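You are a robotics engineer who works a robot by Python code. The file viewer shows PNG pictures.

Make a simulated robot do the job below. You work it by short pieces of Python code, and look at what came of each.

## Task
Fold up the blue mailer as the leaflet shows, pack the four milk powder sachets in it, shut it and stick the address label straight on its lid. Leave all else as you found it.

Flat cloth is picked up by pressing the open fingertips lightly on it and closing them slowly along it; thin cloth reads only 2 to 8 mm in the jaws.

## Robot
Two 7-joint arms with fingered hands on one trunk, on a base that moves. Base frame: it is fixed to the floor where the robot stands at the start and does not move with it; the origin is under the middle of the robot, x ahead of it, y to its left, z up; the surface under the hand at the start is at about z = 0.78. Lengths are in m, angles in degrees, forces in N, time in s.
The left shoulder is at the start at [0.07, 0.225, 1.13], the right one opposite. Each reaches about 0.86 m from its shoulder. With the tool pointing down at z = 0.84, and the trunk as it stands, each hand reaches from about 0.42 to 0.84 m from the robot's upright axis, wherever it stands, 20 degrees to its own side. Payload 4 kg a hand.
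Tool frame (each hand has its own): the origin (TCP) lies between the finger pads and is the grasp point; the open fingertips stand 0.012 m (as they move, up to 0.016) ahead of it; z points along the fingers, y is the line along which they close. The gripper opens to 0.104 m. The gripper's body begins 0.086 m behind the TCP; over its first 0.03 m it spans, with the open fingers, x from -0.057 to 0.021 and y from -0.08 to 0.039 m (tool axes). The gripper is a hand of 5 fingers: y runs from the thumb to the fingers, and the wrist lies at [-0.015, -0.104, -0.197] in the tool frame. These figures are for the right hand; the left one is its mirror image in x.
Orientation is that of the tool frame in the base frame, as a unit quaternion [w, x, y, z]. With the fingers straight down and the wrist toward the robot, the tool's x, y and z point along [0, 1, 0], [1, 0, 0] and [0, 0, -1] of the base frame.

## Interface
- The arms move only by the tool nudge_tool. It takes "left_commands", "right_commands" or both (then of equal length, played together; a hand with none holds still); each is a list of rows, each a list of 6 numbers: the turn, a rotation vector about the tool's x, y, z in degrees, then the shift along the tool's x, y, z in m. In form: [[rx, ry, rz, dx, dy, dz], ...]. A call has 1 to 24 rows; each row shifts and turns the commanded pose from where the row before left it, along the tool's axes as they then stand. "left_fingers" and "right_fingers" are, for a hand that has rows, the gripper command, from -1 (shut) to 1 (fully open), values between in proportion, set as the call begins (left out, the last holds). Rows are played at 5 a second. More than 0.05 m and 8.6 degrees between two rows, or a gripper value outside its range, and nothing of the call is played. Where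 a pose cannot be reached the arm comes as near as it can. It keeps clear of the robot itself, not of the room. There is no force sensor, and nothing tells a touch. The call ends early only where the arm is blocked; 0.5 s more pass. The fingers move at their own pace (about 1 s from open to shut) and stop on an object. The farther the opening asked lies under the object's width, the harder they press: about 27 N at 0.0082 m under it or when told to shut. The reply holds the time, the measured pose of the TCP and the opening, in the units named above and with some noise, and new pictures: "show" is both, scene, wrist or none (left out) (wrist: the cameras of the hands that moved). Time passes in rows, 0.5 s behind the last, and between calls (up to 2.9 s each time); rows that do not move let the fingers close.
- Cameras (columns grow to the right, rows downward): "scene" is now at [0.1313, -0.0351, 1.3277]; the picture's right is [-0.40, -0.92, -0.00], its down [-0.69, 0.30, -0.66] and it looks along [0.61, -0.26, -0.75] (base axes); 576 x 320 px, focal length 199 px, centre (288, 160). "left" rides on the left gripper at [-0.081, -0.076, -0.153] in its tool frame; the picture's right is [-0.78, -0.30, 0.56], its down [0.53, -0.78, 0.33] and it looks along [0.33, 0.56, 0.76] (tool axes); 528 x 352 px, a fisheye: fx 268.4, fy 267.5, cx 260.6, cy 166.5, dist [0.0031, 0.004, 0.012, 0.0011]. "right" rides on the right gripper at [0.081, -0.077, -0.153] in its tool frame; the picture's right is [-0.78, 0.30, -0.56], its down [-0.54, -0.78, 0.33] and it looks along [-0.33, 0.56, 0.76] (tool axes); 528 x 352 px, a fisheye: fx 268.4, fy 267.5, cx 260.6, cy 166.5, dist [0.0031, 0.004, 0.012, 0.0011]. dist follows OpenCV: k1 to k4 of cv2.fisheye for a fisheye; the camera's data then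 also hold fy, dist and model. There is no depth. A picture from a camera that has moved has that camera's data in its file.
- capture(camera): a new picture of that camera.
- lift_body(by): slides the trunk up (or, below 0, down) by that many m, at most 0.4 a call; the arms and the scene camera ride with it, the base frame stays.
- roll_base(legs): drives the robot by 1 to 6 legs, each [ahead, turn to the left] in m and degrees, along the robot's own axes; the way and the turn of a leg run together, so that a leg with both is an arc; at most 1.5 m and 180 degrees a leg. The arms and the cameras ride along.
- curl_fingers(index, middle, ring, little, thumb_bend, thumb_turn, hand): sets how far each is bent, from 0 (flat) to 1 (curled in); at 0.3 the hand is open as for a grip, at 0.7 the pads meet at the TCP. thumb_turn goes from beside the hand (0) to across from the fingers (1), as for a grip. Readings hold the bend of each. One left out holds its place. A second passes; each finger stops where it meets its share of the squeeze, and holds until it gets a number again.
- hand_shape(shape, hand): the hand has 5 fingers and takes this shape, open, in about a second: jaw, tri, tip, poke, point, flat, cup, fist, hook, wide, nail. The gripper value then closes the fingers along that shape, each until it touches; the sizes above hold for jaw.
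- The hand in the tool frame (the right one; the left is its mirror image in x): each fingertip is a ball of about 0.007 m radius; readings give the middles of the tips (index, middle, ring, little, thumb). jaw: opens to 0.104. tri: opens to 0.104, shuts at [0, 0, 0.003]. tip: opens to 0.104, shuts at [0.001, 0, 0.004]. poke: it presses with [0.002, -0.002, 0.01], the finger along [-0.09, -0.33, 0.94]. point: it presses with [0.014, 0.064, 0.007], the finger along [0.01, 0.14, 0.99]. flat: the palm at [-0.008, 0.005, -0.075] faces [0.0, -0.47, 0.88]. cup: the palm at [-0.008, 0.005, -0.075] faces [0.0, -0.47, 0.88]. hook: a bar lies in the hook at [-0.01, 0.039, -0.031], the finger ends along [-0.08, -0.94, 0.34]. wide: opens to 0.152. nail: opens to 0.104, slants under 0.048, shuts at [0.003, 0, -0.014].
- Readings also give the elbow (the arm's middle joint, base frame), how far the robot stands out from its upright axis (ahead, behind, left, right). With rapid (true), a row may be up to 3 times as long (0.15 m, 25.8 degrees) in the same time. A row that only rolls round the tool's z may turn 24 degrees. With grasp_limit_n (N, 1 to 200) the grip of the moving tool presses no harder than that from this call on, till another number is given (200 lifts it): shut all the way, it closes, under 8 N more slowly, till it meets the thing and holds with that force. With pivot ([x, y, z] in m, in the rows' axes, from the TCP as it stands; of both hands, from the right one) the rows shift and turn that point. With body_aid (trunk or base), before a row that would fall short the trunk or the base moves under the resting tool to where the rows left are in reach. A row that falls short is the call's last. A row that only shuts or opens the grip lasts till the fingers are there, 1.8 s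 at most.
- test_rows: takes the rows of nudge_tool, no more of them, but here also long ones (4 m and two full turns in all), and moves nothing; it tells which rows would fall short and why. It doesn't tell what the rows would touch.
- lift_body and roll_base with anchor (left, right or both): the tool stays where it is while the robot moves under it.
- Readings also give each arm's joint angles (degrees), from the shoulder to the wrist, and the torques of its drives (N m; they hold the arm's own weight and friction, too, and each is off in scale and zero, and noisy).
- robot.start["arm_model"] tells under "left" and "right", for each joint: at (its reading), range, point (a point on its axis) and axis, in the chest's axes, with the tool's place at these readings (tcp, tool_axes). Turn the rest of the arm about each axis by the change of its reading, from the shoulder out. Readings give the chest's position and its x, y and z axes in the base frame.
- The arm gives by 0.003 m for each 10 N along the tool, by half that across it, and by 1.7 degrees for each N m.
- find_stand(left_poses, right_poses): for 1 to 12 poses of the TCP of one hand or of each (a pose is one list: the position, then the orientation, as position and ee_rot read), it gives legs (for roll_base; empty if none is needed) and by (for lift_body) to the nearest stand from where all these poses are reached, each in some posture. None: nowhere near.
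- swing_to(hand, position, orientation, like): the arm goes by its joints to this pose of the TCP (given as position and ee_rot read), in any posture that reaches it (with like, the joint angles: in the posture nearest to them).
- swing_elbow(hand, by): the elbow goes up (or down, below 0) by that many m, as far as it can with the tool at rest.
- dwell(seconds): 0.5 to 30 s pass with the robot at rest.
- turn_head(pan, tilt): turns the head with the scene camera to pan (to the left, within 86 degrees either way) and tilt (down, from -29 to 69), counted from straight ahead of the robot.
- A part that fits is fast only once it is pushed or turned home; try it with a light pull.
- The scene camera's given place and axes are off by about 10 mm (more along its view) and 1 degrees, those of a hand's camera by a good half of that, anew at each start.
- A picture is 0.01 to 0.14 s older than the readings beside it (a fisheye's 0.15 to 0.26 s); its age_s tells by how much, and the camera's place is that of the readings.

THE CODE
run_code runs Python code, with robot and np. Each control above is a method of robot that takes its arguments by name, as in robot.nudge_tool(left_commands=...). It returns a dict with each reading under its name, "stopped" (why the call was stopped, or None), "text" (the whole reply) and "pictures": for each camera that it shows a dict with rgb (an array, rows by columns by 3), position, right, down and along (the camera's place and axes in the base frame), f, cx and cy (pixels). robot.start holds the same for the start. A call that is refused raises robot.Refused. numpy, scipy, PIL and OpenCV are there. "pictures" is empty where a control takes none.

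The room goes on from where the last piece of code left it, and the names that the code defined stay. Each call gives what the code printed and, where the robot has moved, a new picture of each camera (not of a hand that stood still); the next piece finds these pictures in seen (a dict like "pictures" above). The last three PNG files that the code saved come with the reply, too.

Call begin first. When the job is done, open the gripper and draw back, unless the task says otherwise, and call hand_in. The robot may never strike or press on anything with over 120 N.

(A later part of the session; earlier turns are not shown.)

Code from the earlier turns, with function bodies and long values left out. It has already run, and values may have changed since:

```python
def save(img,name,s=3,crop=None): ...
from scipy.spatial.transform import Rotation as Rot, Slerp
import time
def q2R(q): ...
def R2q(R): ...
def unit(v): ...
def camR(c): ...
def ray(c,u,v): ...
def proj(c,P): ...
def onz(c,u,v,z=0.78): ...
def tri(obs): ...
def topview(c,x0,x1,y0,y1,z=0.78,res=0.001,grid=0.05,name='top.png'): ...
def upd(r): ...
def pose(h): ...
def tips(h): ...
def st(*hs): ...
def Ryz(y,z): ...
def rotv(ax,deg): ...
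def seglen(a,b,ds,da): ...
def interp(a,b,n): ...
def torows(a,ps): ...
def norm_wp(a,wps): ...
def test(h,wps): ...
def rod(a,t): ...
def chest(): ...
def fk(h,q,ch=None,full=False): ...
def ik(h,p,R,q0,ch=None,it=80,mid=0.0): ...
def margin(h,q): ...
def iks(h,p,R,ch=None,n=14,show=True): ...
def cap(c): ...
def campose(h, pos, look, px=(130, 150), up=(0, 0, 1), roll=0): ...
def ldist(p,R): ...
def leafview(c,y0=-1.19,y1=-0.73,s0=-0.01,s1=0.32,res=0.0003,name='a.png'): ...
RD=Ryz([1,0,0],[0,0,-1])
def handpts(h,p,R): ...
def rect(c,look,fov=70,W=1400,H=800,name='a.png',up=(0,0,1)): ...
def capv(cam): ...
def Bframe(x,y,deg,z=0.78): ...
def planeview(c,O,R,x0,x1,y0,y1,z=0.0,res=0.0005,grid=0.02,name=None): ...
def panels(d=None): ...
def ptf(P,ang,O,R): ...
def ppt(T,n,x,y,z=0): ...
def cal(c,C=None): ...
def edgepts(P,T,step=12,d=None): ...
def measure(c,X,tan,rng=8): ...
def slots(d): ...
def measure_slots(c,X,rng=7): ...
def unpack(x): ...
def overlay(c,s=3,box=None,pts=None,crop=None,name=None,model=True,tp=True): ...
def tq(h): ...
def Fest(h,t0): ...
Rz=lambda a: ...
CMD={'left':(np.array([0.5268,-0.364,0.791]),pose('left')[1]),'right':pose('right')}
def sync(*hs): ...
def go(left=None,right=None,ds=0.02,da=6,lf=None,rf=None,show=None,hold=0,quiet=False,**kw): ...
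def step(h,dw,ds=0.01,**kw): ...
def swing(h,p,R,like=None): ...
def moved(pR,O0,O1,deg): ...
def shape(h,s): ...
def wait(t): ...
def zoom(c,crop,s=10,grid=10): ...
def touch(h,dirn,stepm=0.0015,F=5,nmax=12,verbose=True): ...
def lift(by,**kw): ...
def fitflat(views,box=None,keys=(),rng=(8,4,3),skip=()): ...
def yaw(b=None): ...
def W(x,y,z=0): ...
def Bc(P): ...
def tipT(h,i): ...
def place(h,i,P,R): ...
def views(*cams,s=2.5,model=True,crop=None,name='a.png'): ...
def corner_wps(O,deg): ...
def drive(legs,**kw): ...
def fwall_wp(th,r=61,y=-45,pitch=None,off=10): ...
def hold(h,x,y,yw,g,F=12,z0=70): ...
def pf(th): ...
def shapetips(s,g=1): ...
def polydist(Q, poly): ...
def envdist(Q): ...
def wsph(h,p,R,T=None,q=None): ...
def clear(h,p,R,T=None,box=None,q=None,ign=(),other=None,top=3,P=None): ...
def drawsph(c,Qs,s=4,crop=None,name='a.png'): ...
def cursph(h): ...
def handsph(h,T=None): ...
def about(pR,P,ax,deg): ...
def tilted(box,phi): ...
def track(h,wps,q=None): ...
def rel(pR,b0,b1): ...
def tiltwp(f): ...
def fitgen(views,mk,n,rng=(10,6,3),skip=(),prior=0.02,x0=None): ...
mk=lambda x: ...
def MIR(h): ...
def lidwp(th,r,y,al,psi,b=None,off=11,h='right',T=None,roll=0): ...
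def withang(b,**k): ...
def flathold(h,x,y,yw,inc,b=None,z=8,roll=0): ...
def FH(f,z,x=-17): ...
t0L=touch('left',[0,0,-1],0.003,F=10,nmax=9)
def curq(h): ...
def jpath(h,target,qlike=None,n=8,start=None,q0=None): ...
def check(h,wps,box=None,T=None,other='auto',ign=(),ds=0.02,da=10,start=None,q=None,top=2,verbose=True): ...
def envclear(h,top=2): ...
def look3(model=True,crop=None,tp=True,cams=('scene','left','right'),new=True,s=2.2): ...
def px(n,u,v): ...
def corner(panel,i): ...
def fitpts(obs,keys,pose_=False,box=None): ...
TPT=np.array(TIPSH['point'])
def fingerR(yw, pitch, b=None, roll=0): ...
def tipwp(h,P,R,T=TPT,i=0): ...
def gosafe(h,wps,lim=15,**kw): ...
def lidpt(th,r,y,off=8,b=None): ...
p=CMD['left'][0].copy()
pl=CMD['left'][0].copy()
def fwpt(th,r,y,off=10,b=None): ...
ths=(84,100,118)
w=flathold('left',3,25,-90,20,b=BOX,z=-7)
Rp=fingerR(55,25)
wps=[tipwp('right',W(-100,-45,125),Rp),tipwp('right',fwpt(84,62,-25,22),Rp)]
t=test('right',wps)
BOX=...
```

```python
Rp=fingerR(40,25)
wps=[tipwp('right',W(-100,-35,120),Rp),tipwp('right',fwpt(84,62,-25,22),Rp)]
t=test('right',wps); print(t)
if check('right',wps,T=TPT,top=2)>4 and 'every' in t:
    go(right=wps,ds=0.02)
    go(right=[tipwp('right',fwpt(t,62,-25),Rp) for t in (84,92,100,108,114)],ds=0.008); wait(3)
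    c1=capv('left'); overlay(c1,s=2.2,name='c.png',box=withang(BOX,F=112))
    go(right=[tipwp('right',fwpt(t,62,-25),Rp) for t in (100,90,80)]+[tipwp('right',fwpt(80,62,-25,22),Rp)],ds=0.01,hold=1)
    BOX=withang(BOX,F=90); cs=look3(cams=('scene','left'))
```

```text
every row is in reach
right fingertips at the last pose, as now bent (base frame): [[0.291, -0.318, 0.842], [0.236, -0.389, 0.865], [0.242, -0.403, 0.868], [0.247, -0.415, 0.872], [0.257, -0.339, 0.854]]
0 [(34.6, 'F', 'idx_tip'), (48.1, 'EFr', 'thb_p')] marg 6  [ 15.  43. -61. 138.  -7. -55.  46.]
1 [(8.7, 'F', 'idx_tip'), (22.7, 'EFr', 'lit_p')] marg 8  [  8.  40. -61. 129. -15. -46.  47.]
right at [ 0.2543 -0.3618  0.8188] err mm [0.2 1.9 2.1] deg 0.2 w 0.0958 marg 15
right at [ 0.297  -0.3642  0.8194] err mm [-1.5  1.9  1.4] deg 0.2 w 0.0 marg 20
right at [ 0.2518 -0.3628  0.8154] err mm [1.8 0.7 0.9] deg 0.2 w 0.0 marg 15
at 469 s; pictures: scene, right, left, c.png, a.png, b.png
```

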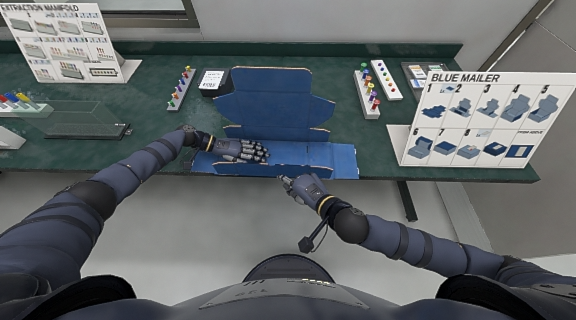

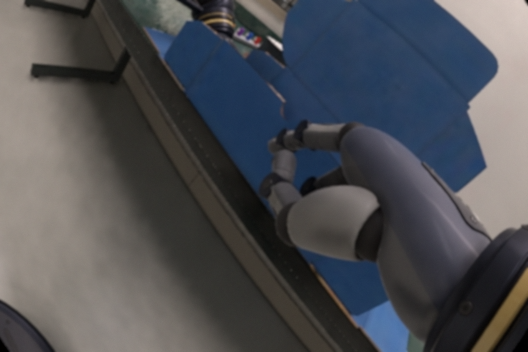

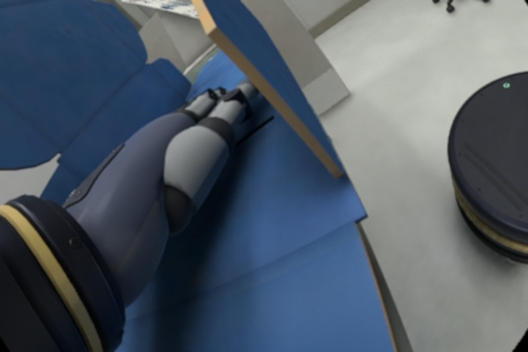

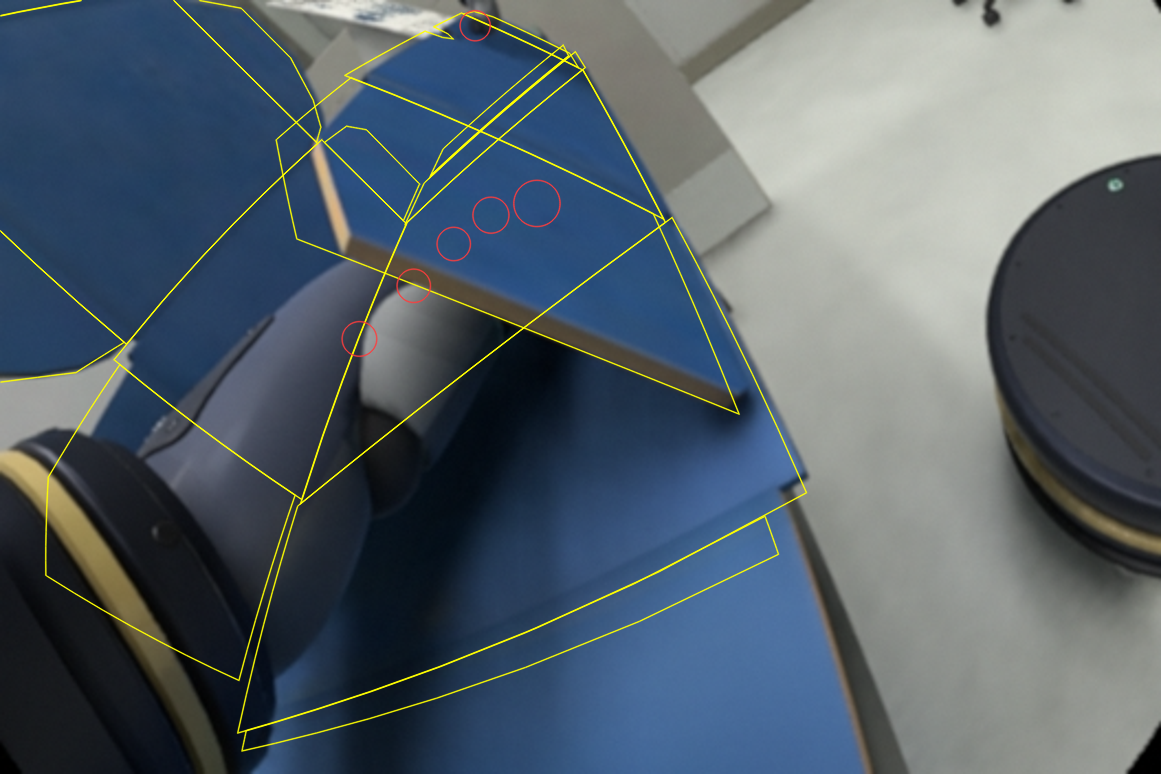

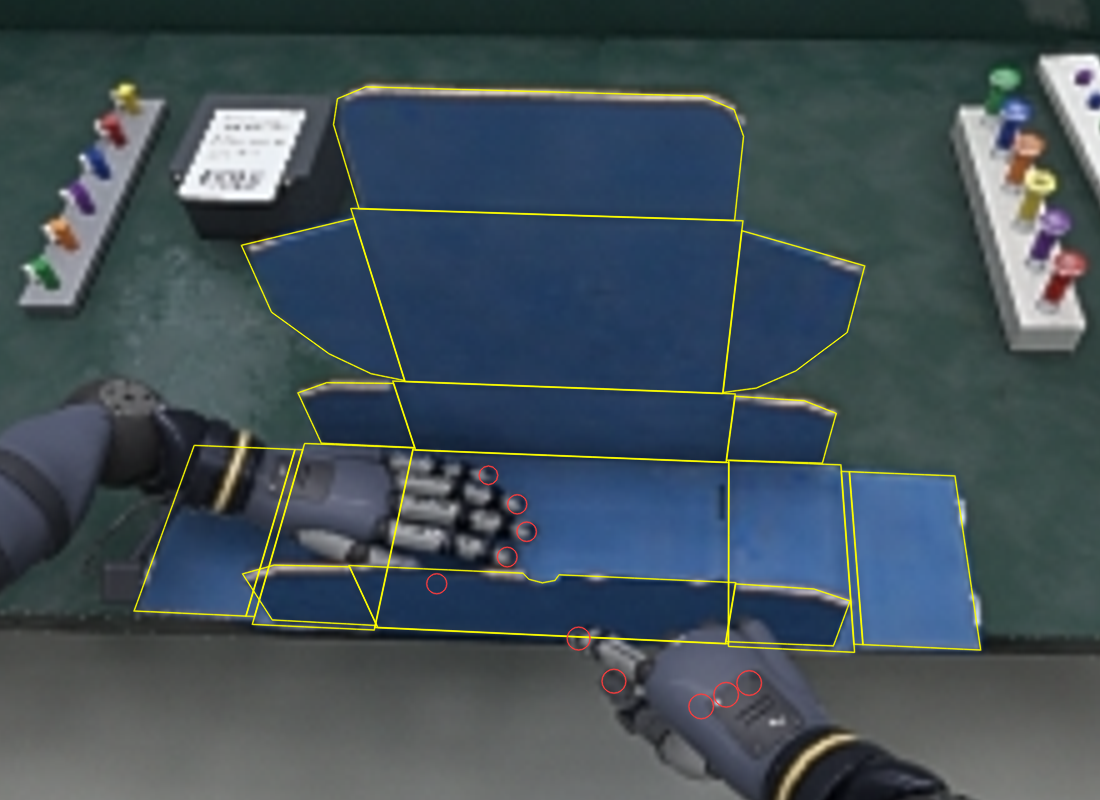

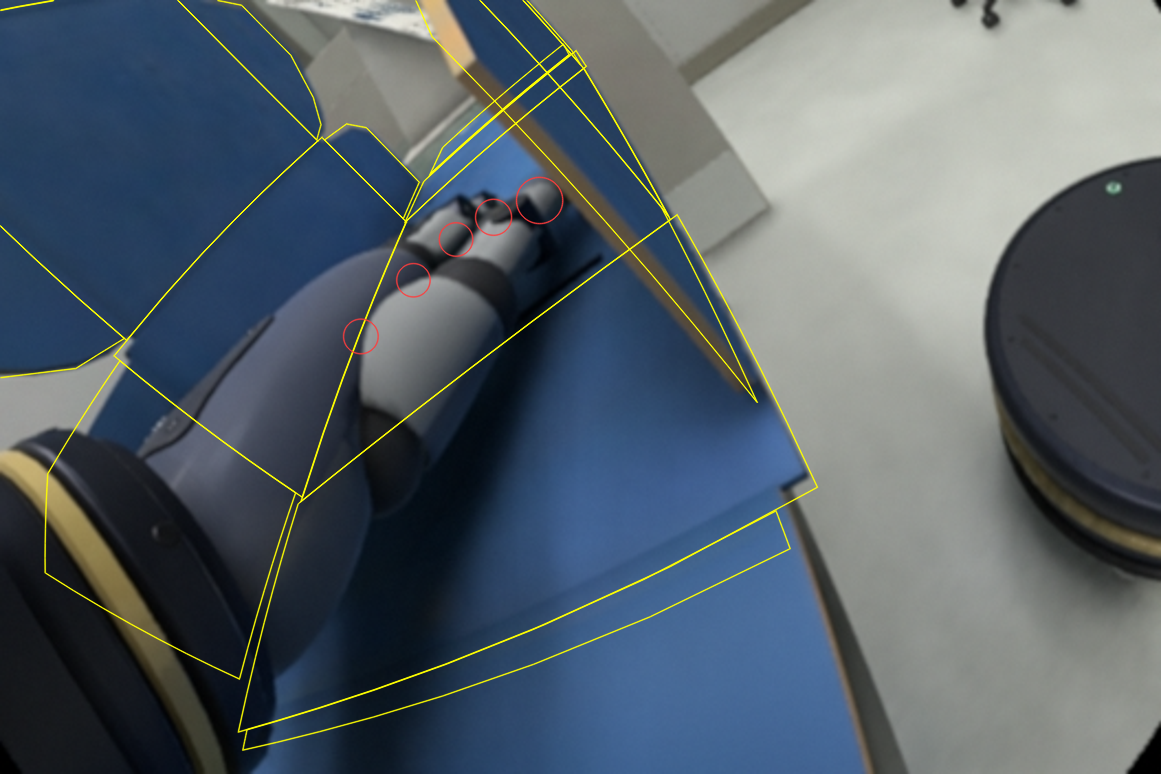

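```python
BOX=withang(BOX,F=89)
def ppw(b,n,x,y,z): return ppt(ptf(panels(),b['ang'],b['O'],b['R']),n,x,y,z)
def earpt(b,n,al,r=50,zz=30,off=10.5):
    s=1 if n[-1]=='l' else -1; f=-1 if n[1]=='F' else 1
    return ppw(withang(b,**{n:al}),n,f*(76.5+zz),s*(118+r),-off)
def hR(h,yw,pitch,roll=0,b=None,side=0):
    s=1 if h=='right' else -1
    return (b or BOX)['R']@Rz(s*yw)@RD@rotv([1,0,0],-pitch)@rotv([0,1,0],s*side)@rotv([0,0,1],s*roll)
def search(h,states,grid,T=TPT,ti=0,ign=(),cap_=18,other='auto',q0=None,wrot=0.06,verbose=True,mk=None):
    # states: list of (point, box); grid: list of (yaw,pitch,roll,side)
    oh='left' if h=='right' else 'right'; other=cursph(oh) if isinstance(other,str) else other; P=panels(); q0=curq(h) if q0 is None else np.array(q0,float)
    Rs=[hR(h,g[0],g[1],g[2],side=g[3]) for g in grid]; C=np.zeros((len(states),len(grid))); info={}; qs=[q0]*len(grid)
    for i,(pt,b) in enumerate(states):
        for j,R in enumerate(Rs):
            w=tipwp(h,pt,R,T,ti); c=clear(h,*w,T,b,None,ign,other,top=1,P=P)
            if c[0][0]<-6: C[i,j]=200-c[0][0]; continue
            q,e=ik(h,*w,qs[j],it=25,mid=0.1); qs[j]=q if e<2e-3 else q0
            c=clear(h,*w,T,b,q,ign,other,top=2,P=P); m=margin(h,q)
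            C[i,j]=max(0,cap_-c[0][0])**1.3+max(0,20-m)*0.5+(100 if e>2e-3 else 0); info[i,j]=(c,round(m),q.round(0))
    Q=Rot.from_matrix(Rs).as_quat(); D=np.degrees(2*np.arccos(np.clip(abs(Q@Q.T),0,1))); D=wrot*D+0.004*D**2
    V=C[0].copy(); bk=[]
    for i in range(1,len(states)): M=V[:,None]+D; bk.append(M.argmin(0)); V=M.min(0)+C[i]
    js=[int(V.argmin())]
    for b in bk[::-1]: js.append(int(b[js[-1]]))
    js=js[::-1]
    if verbose:
        for i,j in enumerate(js): print(i,grid[j],info.get((i,j)))
    return [tipwp(h,states[i][0],Rs[j],T,ti) for i,j in enumerate(js)],[grid[j] for j in js]
import itertools
ALS=[-12,0,20,40,60,80,100,120]
t=time.time()
grid=list(itertools.product(range(0,121,15),(-12,0,12,24),(0,),(-15,0,15)))
stF=[(earpt(BOX,'EFr',a),withang(BOX,EFr=max(a,0))) for a in ALS]
wF,gF=search('right',stF,grid,ign=[('idx','EFr')],cap_=15); print(time.time()-t)
grid=list(itertools.product(range(30,166,15),(-12,0,12,24),(0,),(-30,-15,0,15,30)))
stB=[(earpt(BOX,'EBr',a),withang(BOX,EBr=max(a,0),EFr=85)) for a in ALS]
wB,gB=search('right',stB,grid,ign=[('idx','EBr')],cap_=15,q0=[50,50,-60,110,40,-70,20]); print(time.time()-t)
```

```text
0 (60, 12, 0, 0) ([(19.0, 'EFr', 'mid_p'), (27.8, 'Sr', 'idx_tip')], 22, array([ 49.,  71., -92., 122.,  47., -16.,  10.]))
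1 (60, 12, 0, 0) ([(17.7, 'EFr', 'mid_p'), (23.6, 'Sr', 'idx_tip')], 24, array([ 49.,  70., -90., 120.,  54., -16.,   3.]))
2 (60, 12, 0, 0) ([(22.6, 'Sr', 'idx_tip'), (23.6, 'EFr', 'mid_p')], 27, array([ 50.,  69., -89., 117.,  62., -17.,  -4.]))
3 (60, 12, 0, 0) ([(22.9, 'Sr', 'idx_tip'), (26.3, 'table', 'idx_tip')], 29, array([ 49.,  66., -86., 115.,  66., -19.,  -8.]))
4 (60, 12, 0, 0) ([(23.2, 'Sr', 'idx_tip'), (26.6, 'table', 'idx_tip')], 31, array([ 47.,  64., -82., 113.,  67., -21.,  -9.]))
5 (60, 12, 0, 0) ([(23.3, 'Sr', 'idx_tip'), (26.7, 'table', 'idx_tip')], 33, array([ 46.,  60., -79., 111.,  65., -24.,  -7.]))
6 (60, 12, 0, 0) ([(23.4, 'Sr', 'idx_tip'), (23.4, 'base', 'idx_tip')], 33, array([ 44.,  57., -76., 111.,  62., -26.,  -4.]))
7 (60, 12, 0, 0) ([(15.5, 'EFr', 'thb_tip'), (23.0, 'F', 'thb_tip')], 33, array([ 42.,  55., -73., 111.,  57., -29.,  -1.]))
32.50857424736023
0 (135, 0, 0, -30) ([(23.5, 'EBr', 'thb_tip'), (26.8, 'table', 'idx_tip')], 31, array([  63.,   21.,  -61.,   33.,  108.,  -82., -141.]))
1 (135, 0, 0, -30) ([(15.9, 'EBr', 'thb_tip'), (23.8, 'Sr', 'idx_tip')], 33, array([  60.,   24.,  -57.,   40.,  104.,  -82., -138.]))
2 (120, 0, 0, -30) ([(17.7, 'EBr', 'thb_tip'), (19.5, 'Dr', 'palm')], 48, array([  50.,   36.,  -53.,   67.,  101.,  -67., -116.]))
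3 (105, 12, 0, -30) ([(21.4, 'Sr', 'idx_tip'), (23.2, 'EBr', 'thb_tip')], 57, array([  34.,   39.,  -40.,   77.,  102.,  -58., -106.]))
4 (90, 24, 0, -15) ([(20.8, 'Sr', 'idx_tip'), (22.8, 'Ir', 'thb_d')], 56, array([ 28.,  38., -36.,  76., 108., -57., -94.]))
5 (90, 24, 0, -15) ([(20.4, 'Sr', 'idx_tip'), (22.4, 'Mr', 'thb_d')], 59, array([ 26.,  37., -34.,  79., 103., -56., -91.]))
6 (90, 24, 0, -15) ([(17.7, 'EFr', 'idx_d'), (20.2, 'Sr', 'idx_tip')], 58, array([ 25.,  35., -33.,  81., 100., -56., -89.]))
7 (90, 24, 0, -15) ([(15.8, 'EFr', 'idx_p'), (16.8, 'Dr', 'palm')], 55, array([ 25.,  32., -32.,  81.,  96., -56., -87.]))
84.0925977230072
at 469 s; pictures: none, as the robot has not moved
```

```python
Re=hR('right',60,12)
pre=tipwp('right',earpt(BOX,'EFr',-12)+[-0.02,0,0.01],Re)
wps=[pre,tipwp('right',earpt(BOX,'EFr',-10),Re)]
t=test('right',wps); print(t.split('\n')[0])
if check('right',wps,T=TPT,top=2)>3 and 'every' in t:
    go(right=wps,ds=0.02)
    go(right=[tipwp('right',earpt(BOX,'EFr',a),Re) for a in range(0,121,10)],ds=0.01,hold=3); print(envclear('right'))
    c1=capv('right'); overlay(c1,s=2.2,name='c.png',box=withang(BOX,EFr=120))
    go(right=[tipwp('right',earpt(BOX,'EFr',a),Re) for a in (105,90,75,60,45)],ds=0.015,hold=1)
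    BOX=withang(BOX,EFr=85); cs=look3(cams=('scene','right'))
```

```text
every row is in reach
0 [(18.6, 'EFr', 'lit_p'), (21.7, 'F', 'idx_tip')] marg 13  [ 38.  73. -81. 126.  46. -19.   8.]
1 [(7.8, 'EFr', 'idx_d'), (27.0, 'Sr', 'idx_tip')] marg 20  [ 38.  70. -78. 122.  54. -19.   0.]
right at [ 0.2702 -0.5165  0.8008] err mm [-0.7  1.4  0.4] deg 0.4 w 0.0 marg 22
right at [ 0.343  -0.4569  0.8024] err mm [1.3 1.3 0.8] deg 0.5 w 0.096 marg 32
[(28, 'table', 'idx_tip'), (182, 'leaflet', 'arm')]
right at [ 0.3168 -0.5155  0.8011] err mm [-1.3  0.2 -0.1] deg 0.4 w 0.0 marg 30
at 477 s; pictures: scene, right, c.png, a.png, b.png
```

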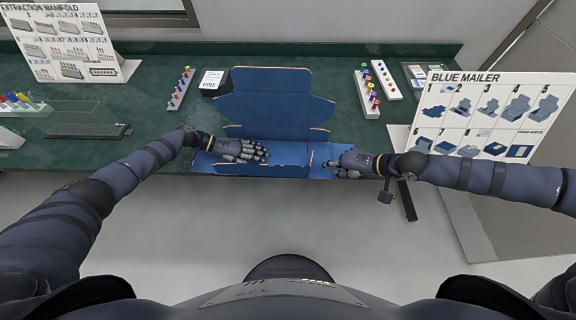

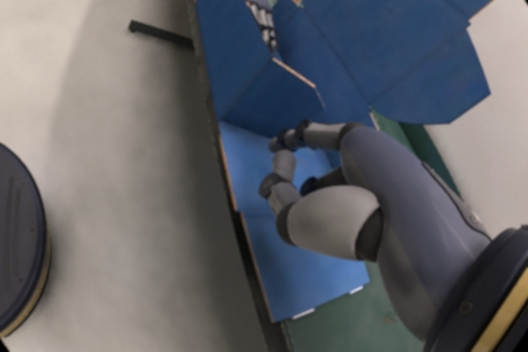

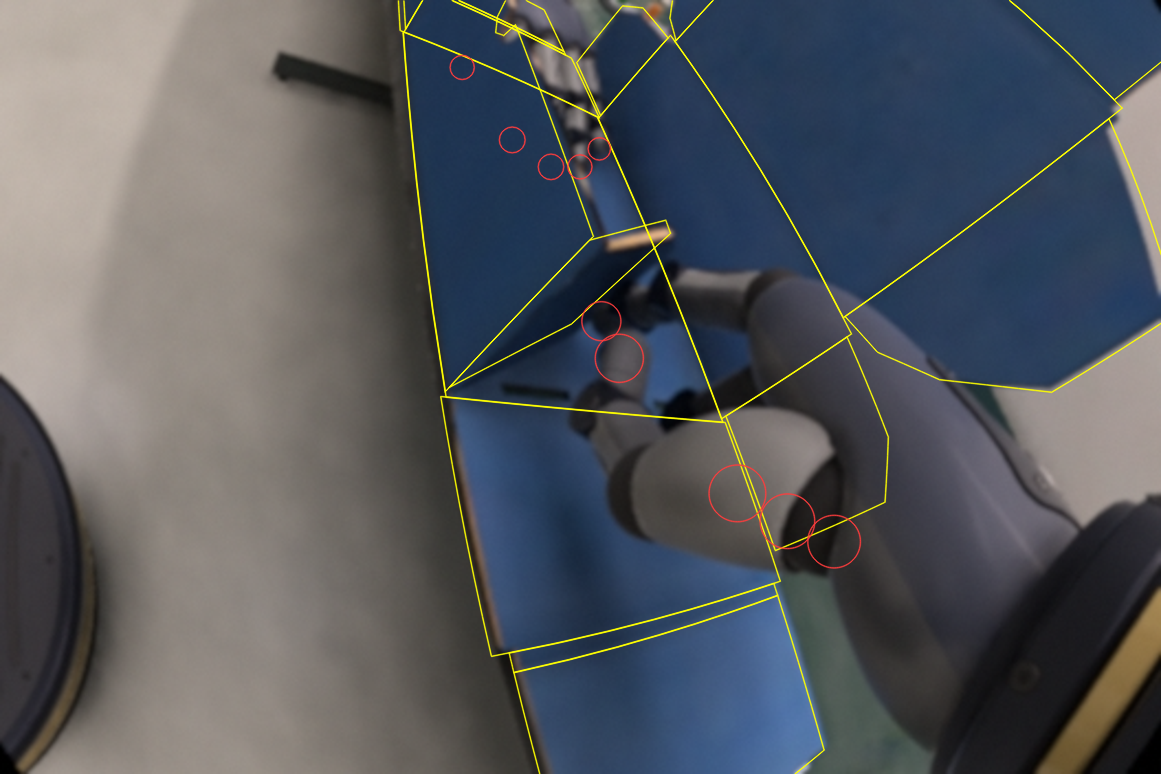

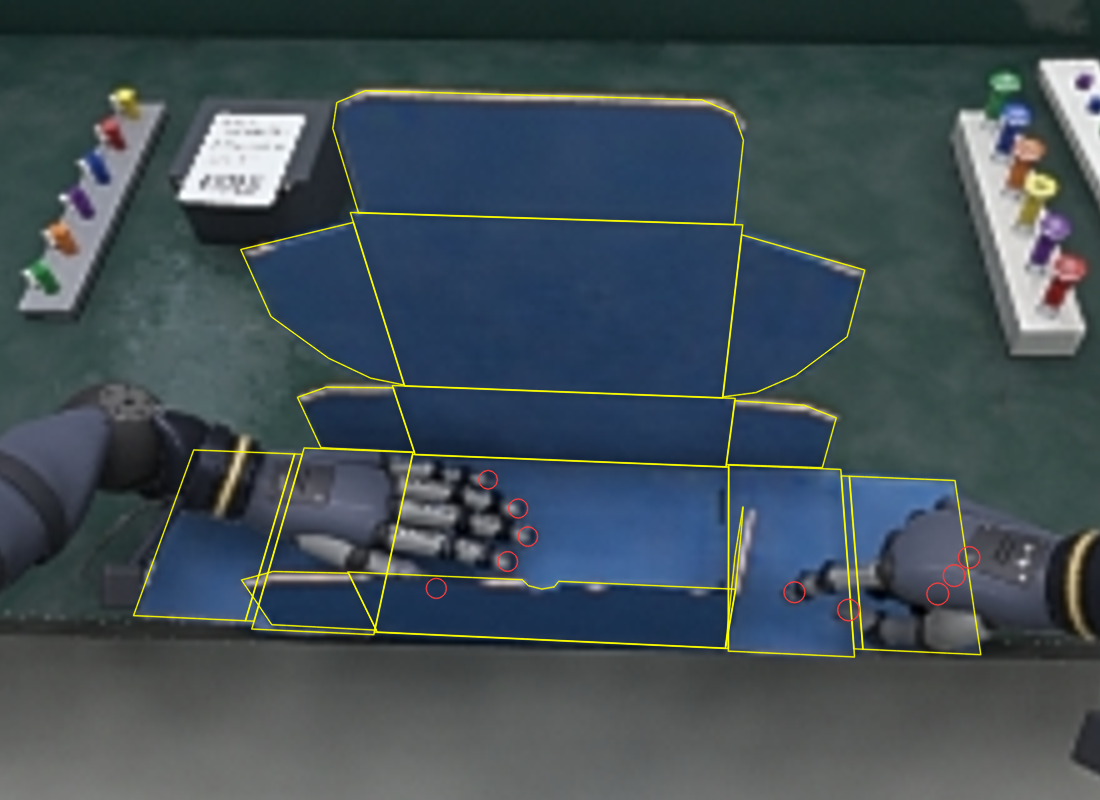

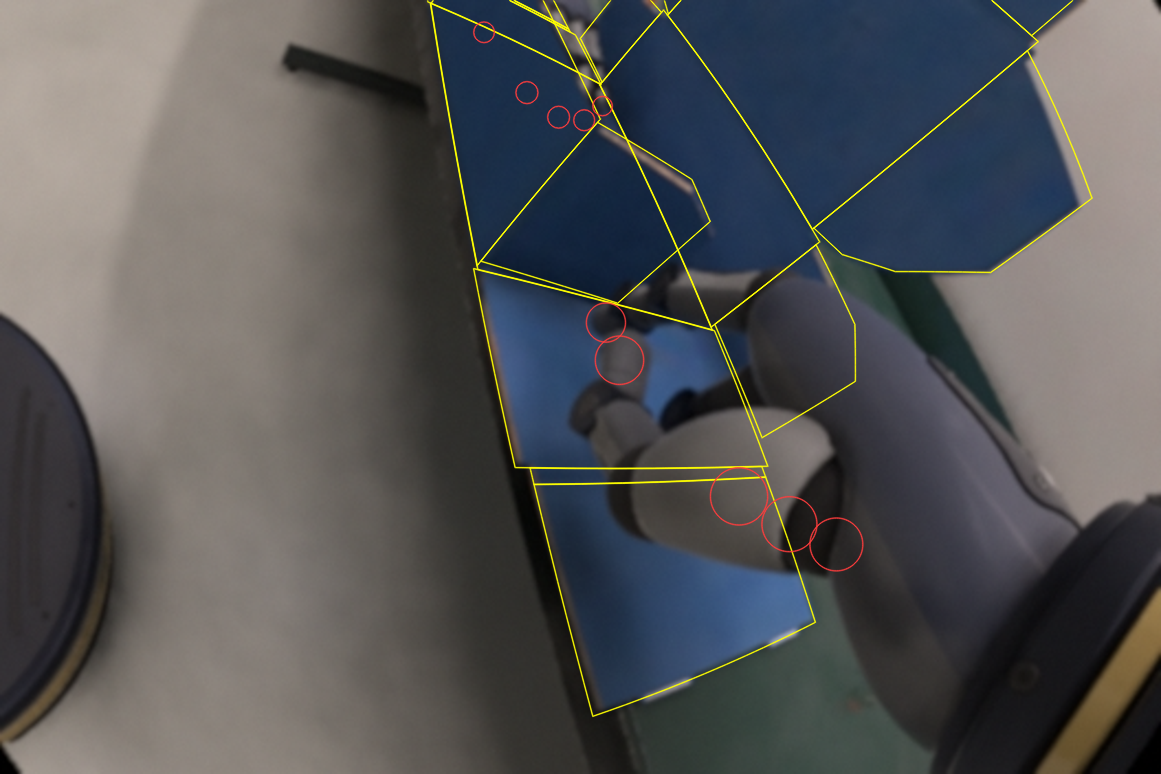

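```python
go(right=[tipwp('right',earpt(BOX,'EFr',a),Re) for a in (60,75,90,105,115,125)],ds=0.012,hold=7)
go(right=[tipwp('right',earpt(BOX,'EFr',a),Re) for a in (105,90,75,60)],ds=0.015)
BOX=withang(BOX,EFr=90)
R0_=hR('right',*gB[0][:3],side=gB[0][3])
app=[tipwp('right',W(10,-195,60),hR('right',75,0,side=-15)),tipwp('right',W(55,-212,40),hR('right',105,0,side=-30)),tipwp('right',W(100,-210,32),R0_),wB[0]]
check('right',app,T=TPT,top=3); print(test('right',app+wB[1:]))
cs=look3(cams=('scene','right'))
```

```text
right at [ 0.3417 -0.4524  0.8029] err mm [1.3 1.6 1.4] deg 0.3 w 0.0 marg 32
right at [ 0.3294 -0.507   0.8011] err mm [ 0.8  0.6 -0.3] deg 0.3 w 0.096 marg 31
0 [(29.3, 'Sr', 'idx_tip'), (31.5, 'EFr', 'idx_tip'), (32.7, 'table', 'idx_tip')] marg 32  [ 57.  62. -78. 108.  77. -40. -34.]
1 [(22.5, 'EBr', 'idx_tip'), (32.5, 'Ir', 'idx_tip'), (32.5, 'Mr', 'idx_tip')] marg 41  [  46.   51.  -58.   84.  102.  -51. -100.]
2 [(-6.8, 'leaflet', 'cam'), (12.4, 'EBr', 'idx_tip'), (27.9, 'table', 'idx_tip')] marg 25  [  63.   21.  -49.   27.   98.  -89. -146.]
3 [(0.7, 'EBr', 'idx_p'), (12.5, 'leaflet', 'arm'), (26.8, 'table', 'idx_tip')] marg 27  [  60.   19.  -48.   34.   96.  -86. -140.]
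every row is in reach
right fingertips at the last pose, as now bent (base frame): [[0.418, -0.402, 0.811], [0.422, -0.491, 0.839], [0.435, -0.497, 0.846], [0.445, -0.502, 0.853], [0.406, -0.441, 0.822]]
at 482 s; pictures: scene, right, a.png, b.png
```

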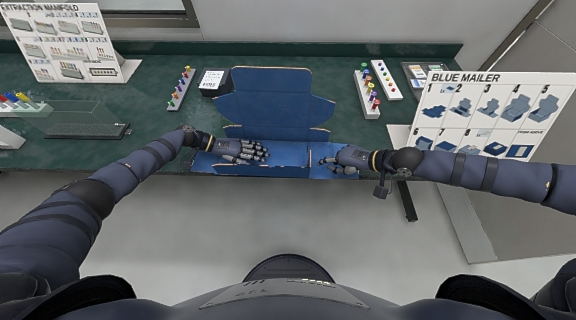

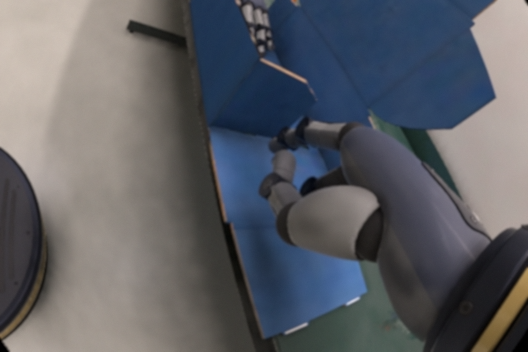

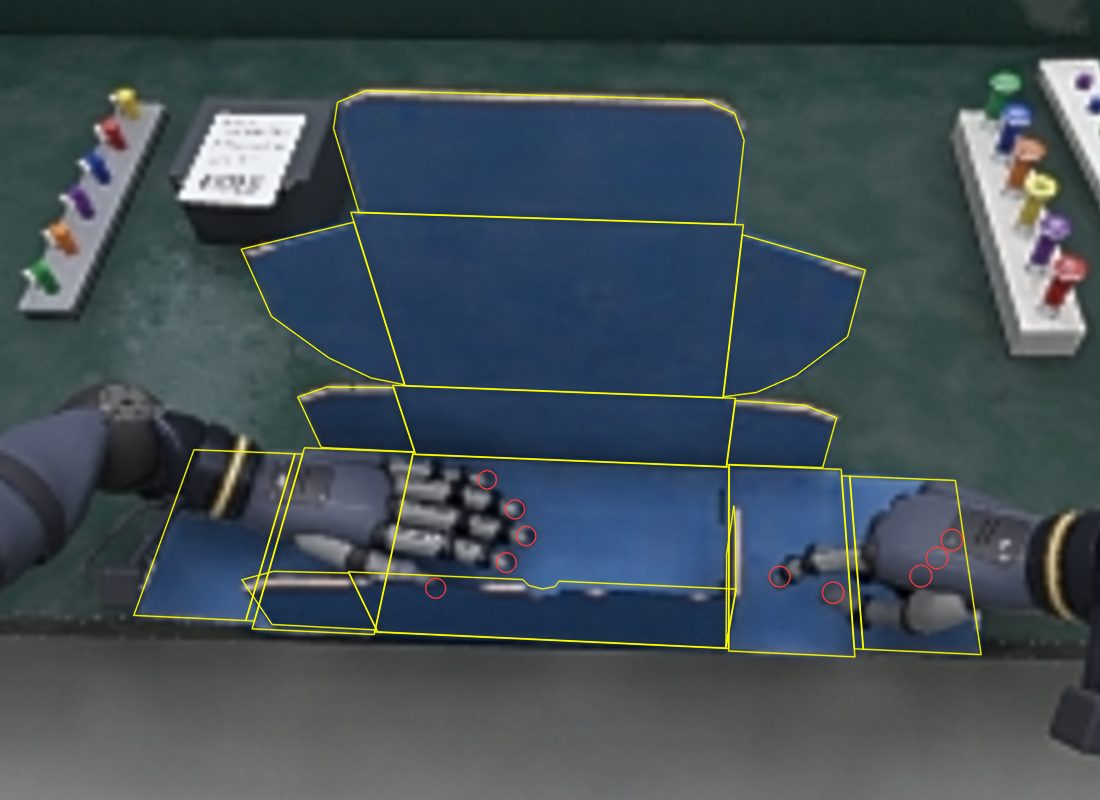

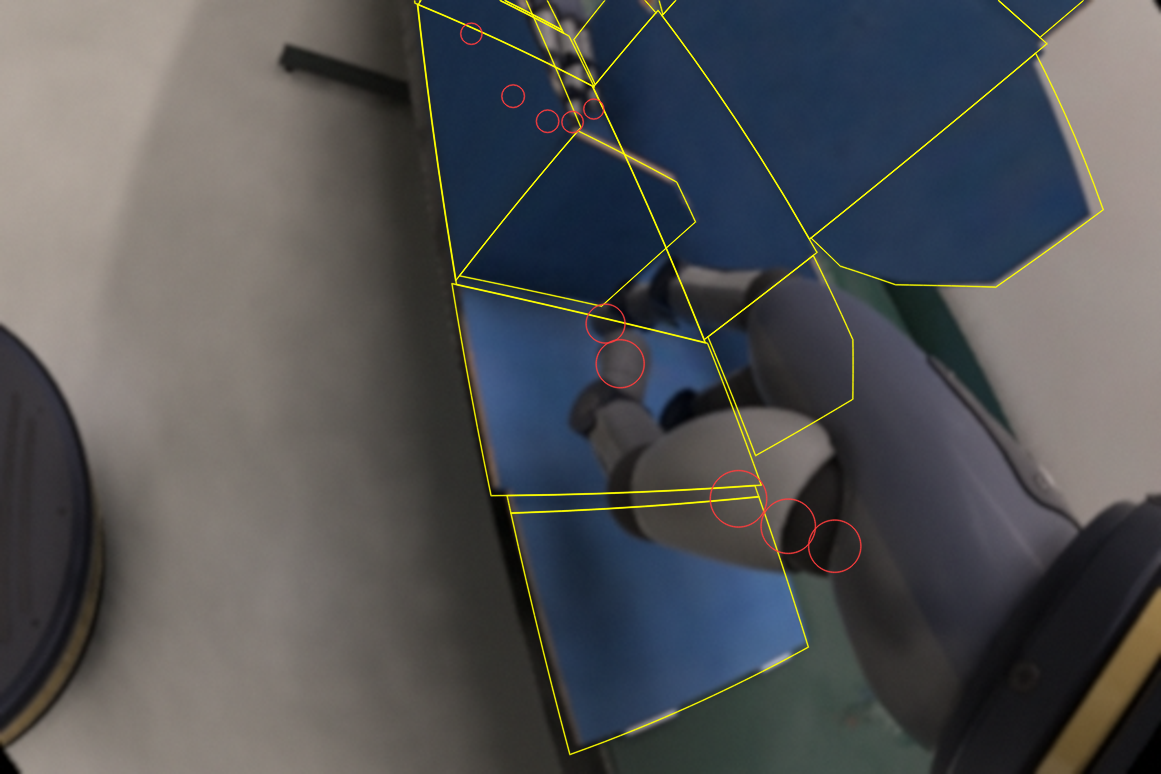

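```python
BOX=withang(BOX,EFr=89,F=88)
_env=envdist
def envdist(Q):
    D=_env(Q); D['leaflet']=D['leaflet']-LEAFM[0]; return D
LEAFM=[0.02]
grid=list(itertools.product(range(0,106,15),(-15,0,15),(0,),(-45,-30,-15,0)))
stB=[(W(68,-207,42),BOX),(W(96,-203,42),BOX)]+[(earpt(BOX,'EBr',a,r=57,zz=42),withang(BOX,EBr=max(a,0))) for a in ALS]
wB,gB=search('right',stB,grid,ign=[('idx_tip','EBr'),('idx_d','EBr')],cap_=14,q0=[50,50,-60,110,40,-70,20]); LEAFM=[0]
```

```text
0 (90, -15, 0, 0) ([(15.4, 'EBr', 'idx_p'), (31.2, 'Dr', 'idx_p')], 39, array([ 62.,  38., -67.,  71.,  87., -76., -60.]))
1 (90, -15, 0, 0) ([(22.6, 'EBr', 'idx_p'), (37.5, 'Dr', 'palm')], 38, array([ 65.,  33., -68.,  61.,  88., -77., -64.]))
2 (90, -15, 0, 0) ([(14.8, 'EBr', 'thb_tip'), (17.5, 'Dr', 'palm')], 39, array([ 66.,  30., -69.,  61.,  87., -76., -61.]))
3 (90, 0, 0, 0) ([(10.3, 'EBr', 'idx_p'), (20.8, 'leaflet', 'arm')], 42, array([ 57.,  34., -59.,  61.,  97., -73., -73.]))
4 (90, 0, 0, 0) ([(10.6, 'EBr', 'idx_p'), (24.3, 'Dr', 'idx_p')], 43, array([ 54.,  37., -58.,  68.,  96., -72., -69.]))
5 (75, 15, 0, 0) ([(15.2, 'EBr', 'idx_p'), (22.4, 'leaflet', 'wrist')], 60, array([ 39.,  47., -51.,  82., 104., -52., -65.]))
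6 (75, 15, 0, 0) ([(16.9, 'EBr', 'idx_p'), (32.5, 'Sr', 'idx_tip')], 57, array([ 36.,  47., -49.,  87., 101., -51., -62.]))
7 (75, 15, 0, 0) ([(17.3, 'EBr', 'idx_p'), (23.8, 'EFr', 'idx_tip')], 54, array([ 34.,  46., -49.,  90.,  97., -50., -58.]))
8 (75, 15, 0, 0) ([(15.5, 'EFr', 'idx_d'), (16.2, 'EBr', 'idx_p')], 53, array([ 34.,  44., -49.,  91.,  93., -49., -54.]))
9 (75, 15, 0, 0) ([(6.6, 'Dr', 'palm'), (10.8, 'EFr', 'thb_tip')], 54, array([ 34.,  41., -49.,  90.,  90., -49., -52.]))
at 482 s; pictures: none, as the robot has not moved
```

```python
def backear(h,b):
    n='EB'+h[0]; s=-1 if h=='right' else 1; Wb=lambda x,y,z:b['O']+b['R']@np.array([x,y,z])/1000
    app=[tipwp(h,Wb(20,s*200,50),hR(h,80,0,b=b)),tipwp(h,Wb(68,s*210,42),hR(h,90,-12,b=b)),tipwp(h,Wb(99,s*205,42),hR(h,90,-12,b=b))]
    K=[(-12,57,42,90,-10),(0,57,42,90,-2),(20,57,40,90,2),(40,55,36,85,10),(60,53,33,80,17),(80,52,31,80,22),(100,52,30,80,25),(113,52,30,80,26),(125,52,30,80,27)]
    sw=[tipwp(h,earpt(b,n,a,r=r,zz=zz),hR(h,yw,pt,b=b)) for a,r,zz,yw,pt in K]
    return app,sw,[withang(b,**{n:max(0,k[0])}) for k in K]
app,sw,bs=backear('right',BOX)
c1=check('right',app,T=TPT,top=3); c2=check('right',sw,box=bs,T=TPT,top=3,ign=[('idx_tip','EBr'),('idx_d','EBr')]); t=test('right',app+sw); print(t.split('\n')[0])
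if min(c1,c2)>2 and 'every' in t:
    if gosafe('right',app+sw[:6],ds=0.01,lim=20):
        go(right=sw[6:],ds=0.008,hold=9)
        c1=capv('right'); overlay(c1,s=2.2,name='c.png',box=withang(BOX,EBr=125))
        go(right=sw[4:-1][::-1],ds=0.015,hold=1)
        BOX=withang(BOX,EBr=88); cs=look3(cams=('scene','right'))
```

```text
0 [(26.3, 'Sr', 'idx_tip'), (29.7, 'table', 'idx_tip'), (30.0, 'EFr', 'idx_tip')] marg 34  [ 54.  53. -69.  89.  99. -57. -54.]
1 [(8.0, 'EBr', 'idx_d'), (34.5, 'Ir', 'idx_tip'), (34.5, 'Mr', 'idx_tip')] marg 41  [ 63.  39. -69.  70.  92. -74. -63.]
2 [(7.0, 'EBr', 'idx_d'), (34.9, 'Sr', 'idx_tip'), (35.9, 'Mr', 'idx_tip')] marg 40  [ 65.  33. -68.  59.  91. -75. -68.]
0 [(14.5, 'EBr', 'thb_tip'), (21.8, 'Dr', 'palm'), (38.8, 'table', 'idx_tip')] marg 51  [ 75.  33. -91.  60. 109. -64. -67.]
1 [(9.8, 'EBr', 'idx_p'), (25.0, 'Dr', 'idx_p'), (35.4, 'Sr', 'idx_tip')] marg 50  [ 66.  37. -78.  62. 108. -65. -72.]
2 [(10.1, 'EBr', 'idx_p'), (26.9, 'Dr', 'idx_p'), (32.0, 'Sr', 'idx_tip')] marg 49  [ 60.  40. -70.  67. 106. -66. -73.]
3 [(11.4, 'EBr', 'idx_p'), (27.3, 'Sr', 'idx_tip'), (30.7, 'table', 'idx_tip')] marg 55  [ 49.  43. -60.  73. 107. -60. -73.]
4 [(15.1, 'EBr', 'idx_p'), (23.7, 'Sr', 'idx_tip'), (27.1, 'table', 'idx_tip')] marg 56  [ 38.  44. -51.  79. 108. -54. -73.]
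5 [(19.7, 'EBr', 'idx_p'), (21.3, 'Sr', 'idx_tip'), (24.7, 'table', 'idx_tip')] marg 56  [ 32.  40. -44.  78. 108. -55. -76.]
6 [(20.2, 'Sr', 'idx_tip'), (20.2, 'base', 'idx_tip'), (20.7, 'EFr', 'idx_tip')] marg 59  [ 28.  36. -39.  78. 105. -56. -78.]
7 [(20.2, 'base', 'idx_tip'), (20.4, 'EBr', 'idx_p'), (21.5, 'EFr', 'idx_d')] marg 56  [ 27.  33. -35.  77. 102. -58. -77.]
8 [(18.5, 'EBr', 'idx_p'), (18.9, 'EFr', 'thb_tip'), (20.4, 'base', 'idx_tip')] marg 53  [ 26.  30. -33.  76. 100. -59. -78.]
every row is in reach
right [ 0.4066 -0.5617  0.8341] err [0.4 1.8 0.4] marg 44 [(47, 'table', 'idx_tip'), (74, 'leaflet', 'wrist'), (154, 'rack', 'palm')]
right [ 0.4666 -0.5738  0.8379] err [ 1.8 -0.2 -0.8] marg 44 [(38, 'table', 'idx_tip'), (61, 'leaflet', 'wrist'), (113, 'rack', 'lit_tip')]
right [ 0.497  -0.5711  0.8385] err [ 1.  -0.8 -0.2] marg 45 [(38, 'table', 'idx_tip'), (52, 'leaflet', 'arm'), (98, 'rack', 'lit_tip')]
right [ 0.4941 -0.5379  0.8371] err [-1.4 -0.7 -0.4] marg 47 [(39, 'table', 'idx_tip'), (72, 'leaflet', 'arm'), (125, 'rack', 'lit_tip')]
right [ 0.4824 -0.5403  0.8281] err [-1.3  0.6 -0.2] marg 40 [(39, 'table', 'idx_tip'), (49, 'leaflet', 'arm'), (110, 'rack', 'palm')]
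right [ 0.4642 -0.5397  0.8206] err [ 0.5  0.4 -0.5] marg 38 [(35, 'table', 'idx_tip'), (40, 'leaflet', 'wrist'), (110, 'rack', 'palm')]
right [ 0.4427 -0.5333  0.8091] err [ 1.5 -2.5  1.5] marg 34 [(28, 'leaflet', 'wrist'), (34, 'table', 'idx_tip'), (115, 'rack', 'palm')]
right [ 0.4274 -0.5183  0.7978] err [ 3.8 -3.   1.2] marg 27 [(31, 'table', 'idx_tip'), (33, 'leaflet', 'wrist'), (129, 'rack', 'palm')]
right [ 0.4203 -0.501   0.794 ] err [ 4.  -4.1  4.9] marg 22 [(30, 'table', 'idx_tip'), (36, 'leaflet', 'wrist'), (138, 'rack', 'palm')]
right at [ 0.4227 -0.4544  0.788 ] err mm [ 3.  -0.1  4.8] deg 0.7 w 0.0959 marg 23
right at [ 0.425  -0.5163  0.7967] err mm [ 1.4 -1.   0.1] deg 0.4 w 0.0959 marg 31
at 501 s; pictures: scene, right, left, c.png, a.png, b.png
```

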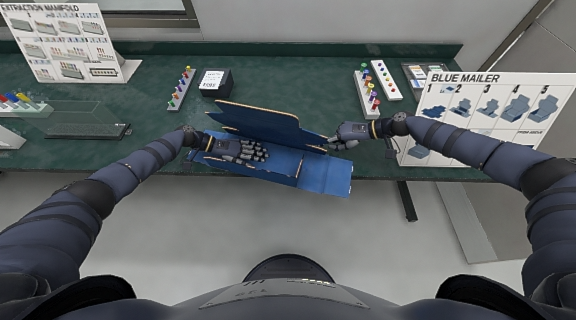

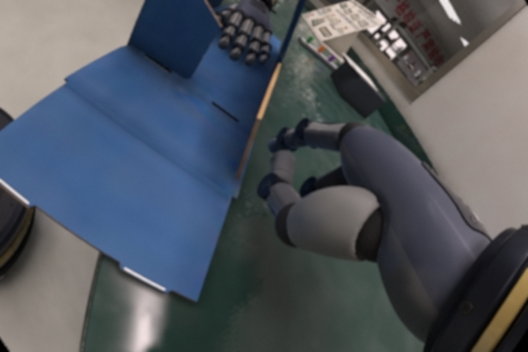

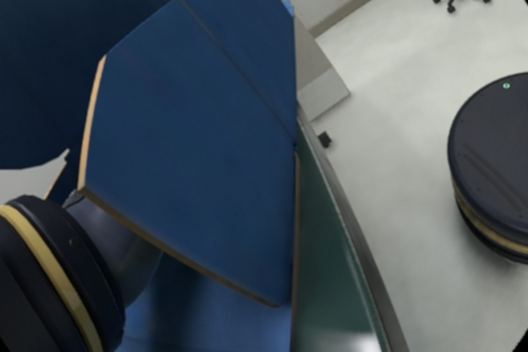

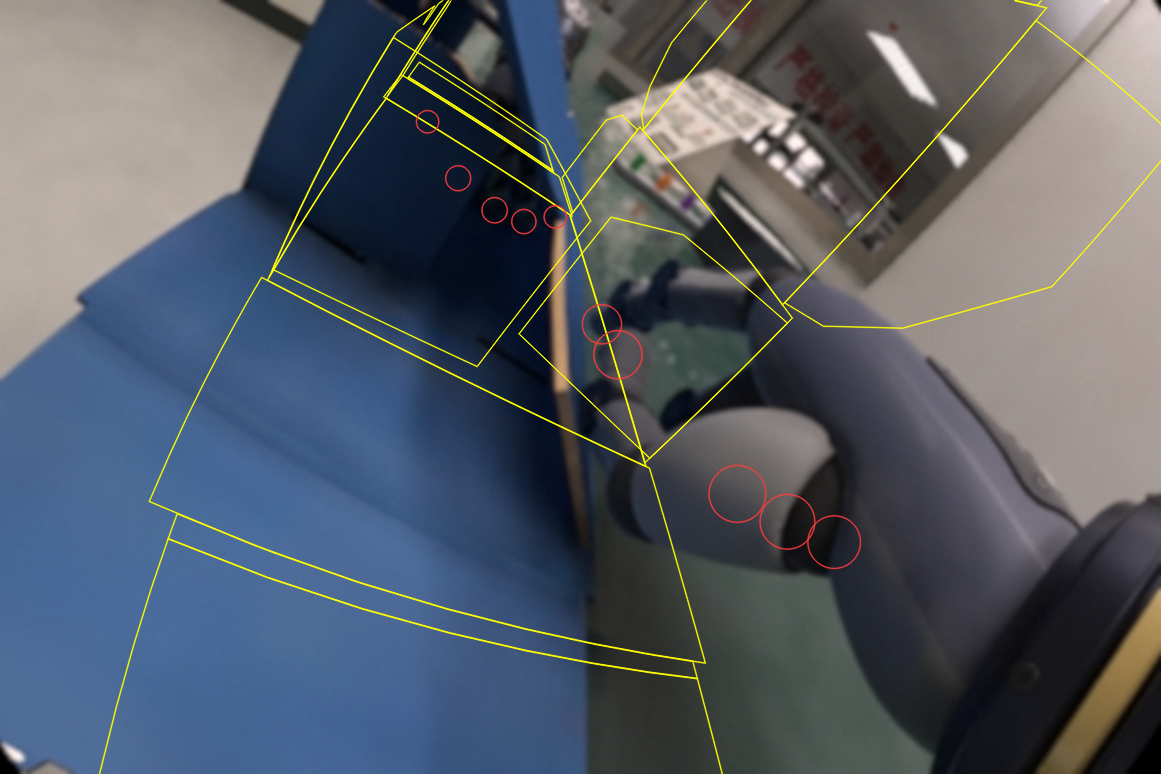

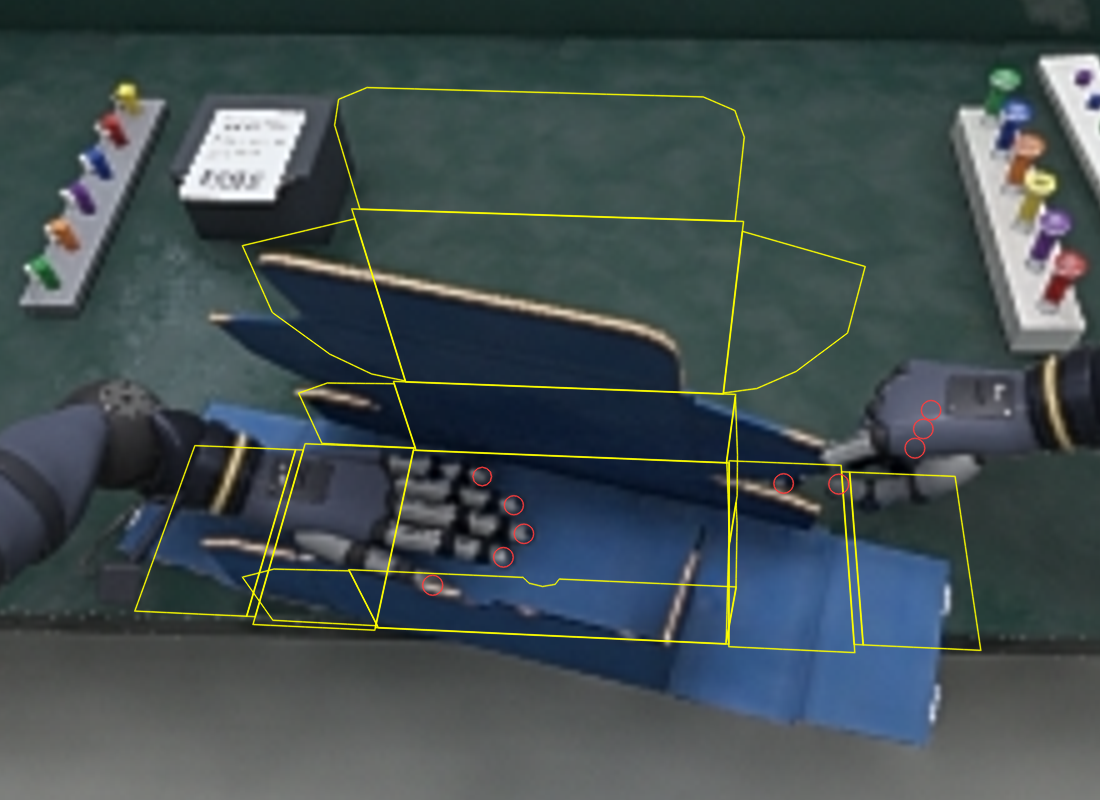

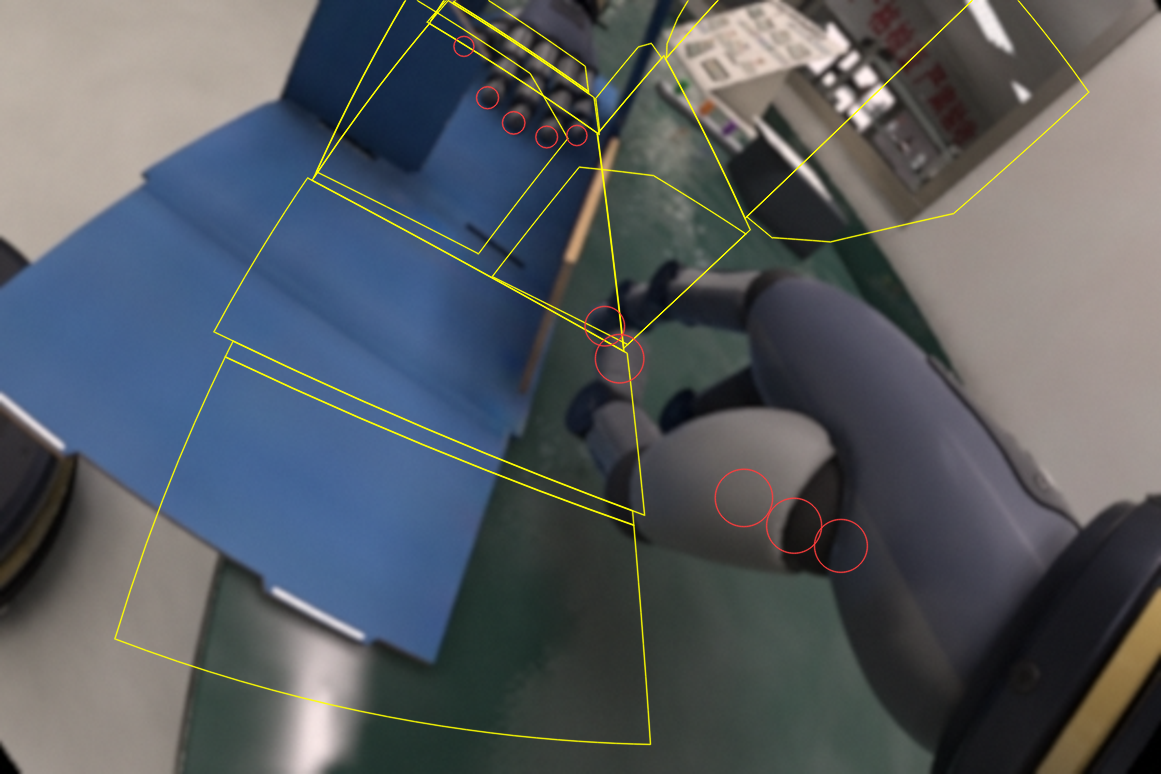

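```python
BOX=withang(BOX,EBr=3,B=110); BOX['R']=Rz(-15); BOX['O']=BOX['O']+[-0.008,0,0]
BOX=fitpts([('a',948,562,'Ir',4),('a',930,745,'Ir',1),('a',210,404,'Il',4),('a',120,548,'Il',1),('a',668,643,'F',8),('a',203,542,'EFl',2),('a',211,318,'Dl',4),('a',818,510,'EBr',2),('b',434,663,'Ir',4),('a',698,540,'EFr',2)],['B','F','EBr','EFr'],pose_=True)
cs=look3(new=False); print(Fest('left',t0L),clear('left',*pose('left'),top=6))
```

```text
[ 0.3867 -0.2753  0.7834] yaw -14.7 {'F': 85.9, 'B': 113.3, 'L': -0.1, 'EFr': 88.0, 'EBr': 4.7} res [-0.4 -1.  -1.1 -0.2 -0.2 -0.6 -1.3  0.5 -1.  -0.7 -1.1 -0.2 -2.5 -0.3 -0.7 -0.2 -0.3  3.2 -0.2  1.6]
[-2.3255  0.9538 12.9034] [(-3.2, 'base', 'mid_tip'), (0.2, 'table', 'mid_tip'), (1.0, 'Sl', 'thb_p'), (13.3, 'B', 'lit_tip'), (19.5, 'F', 'thb_p'), (20.6, 'EFl', 'thb_p')]
at 501 s; pictures: a.png, b.png
```

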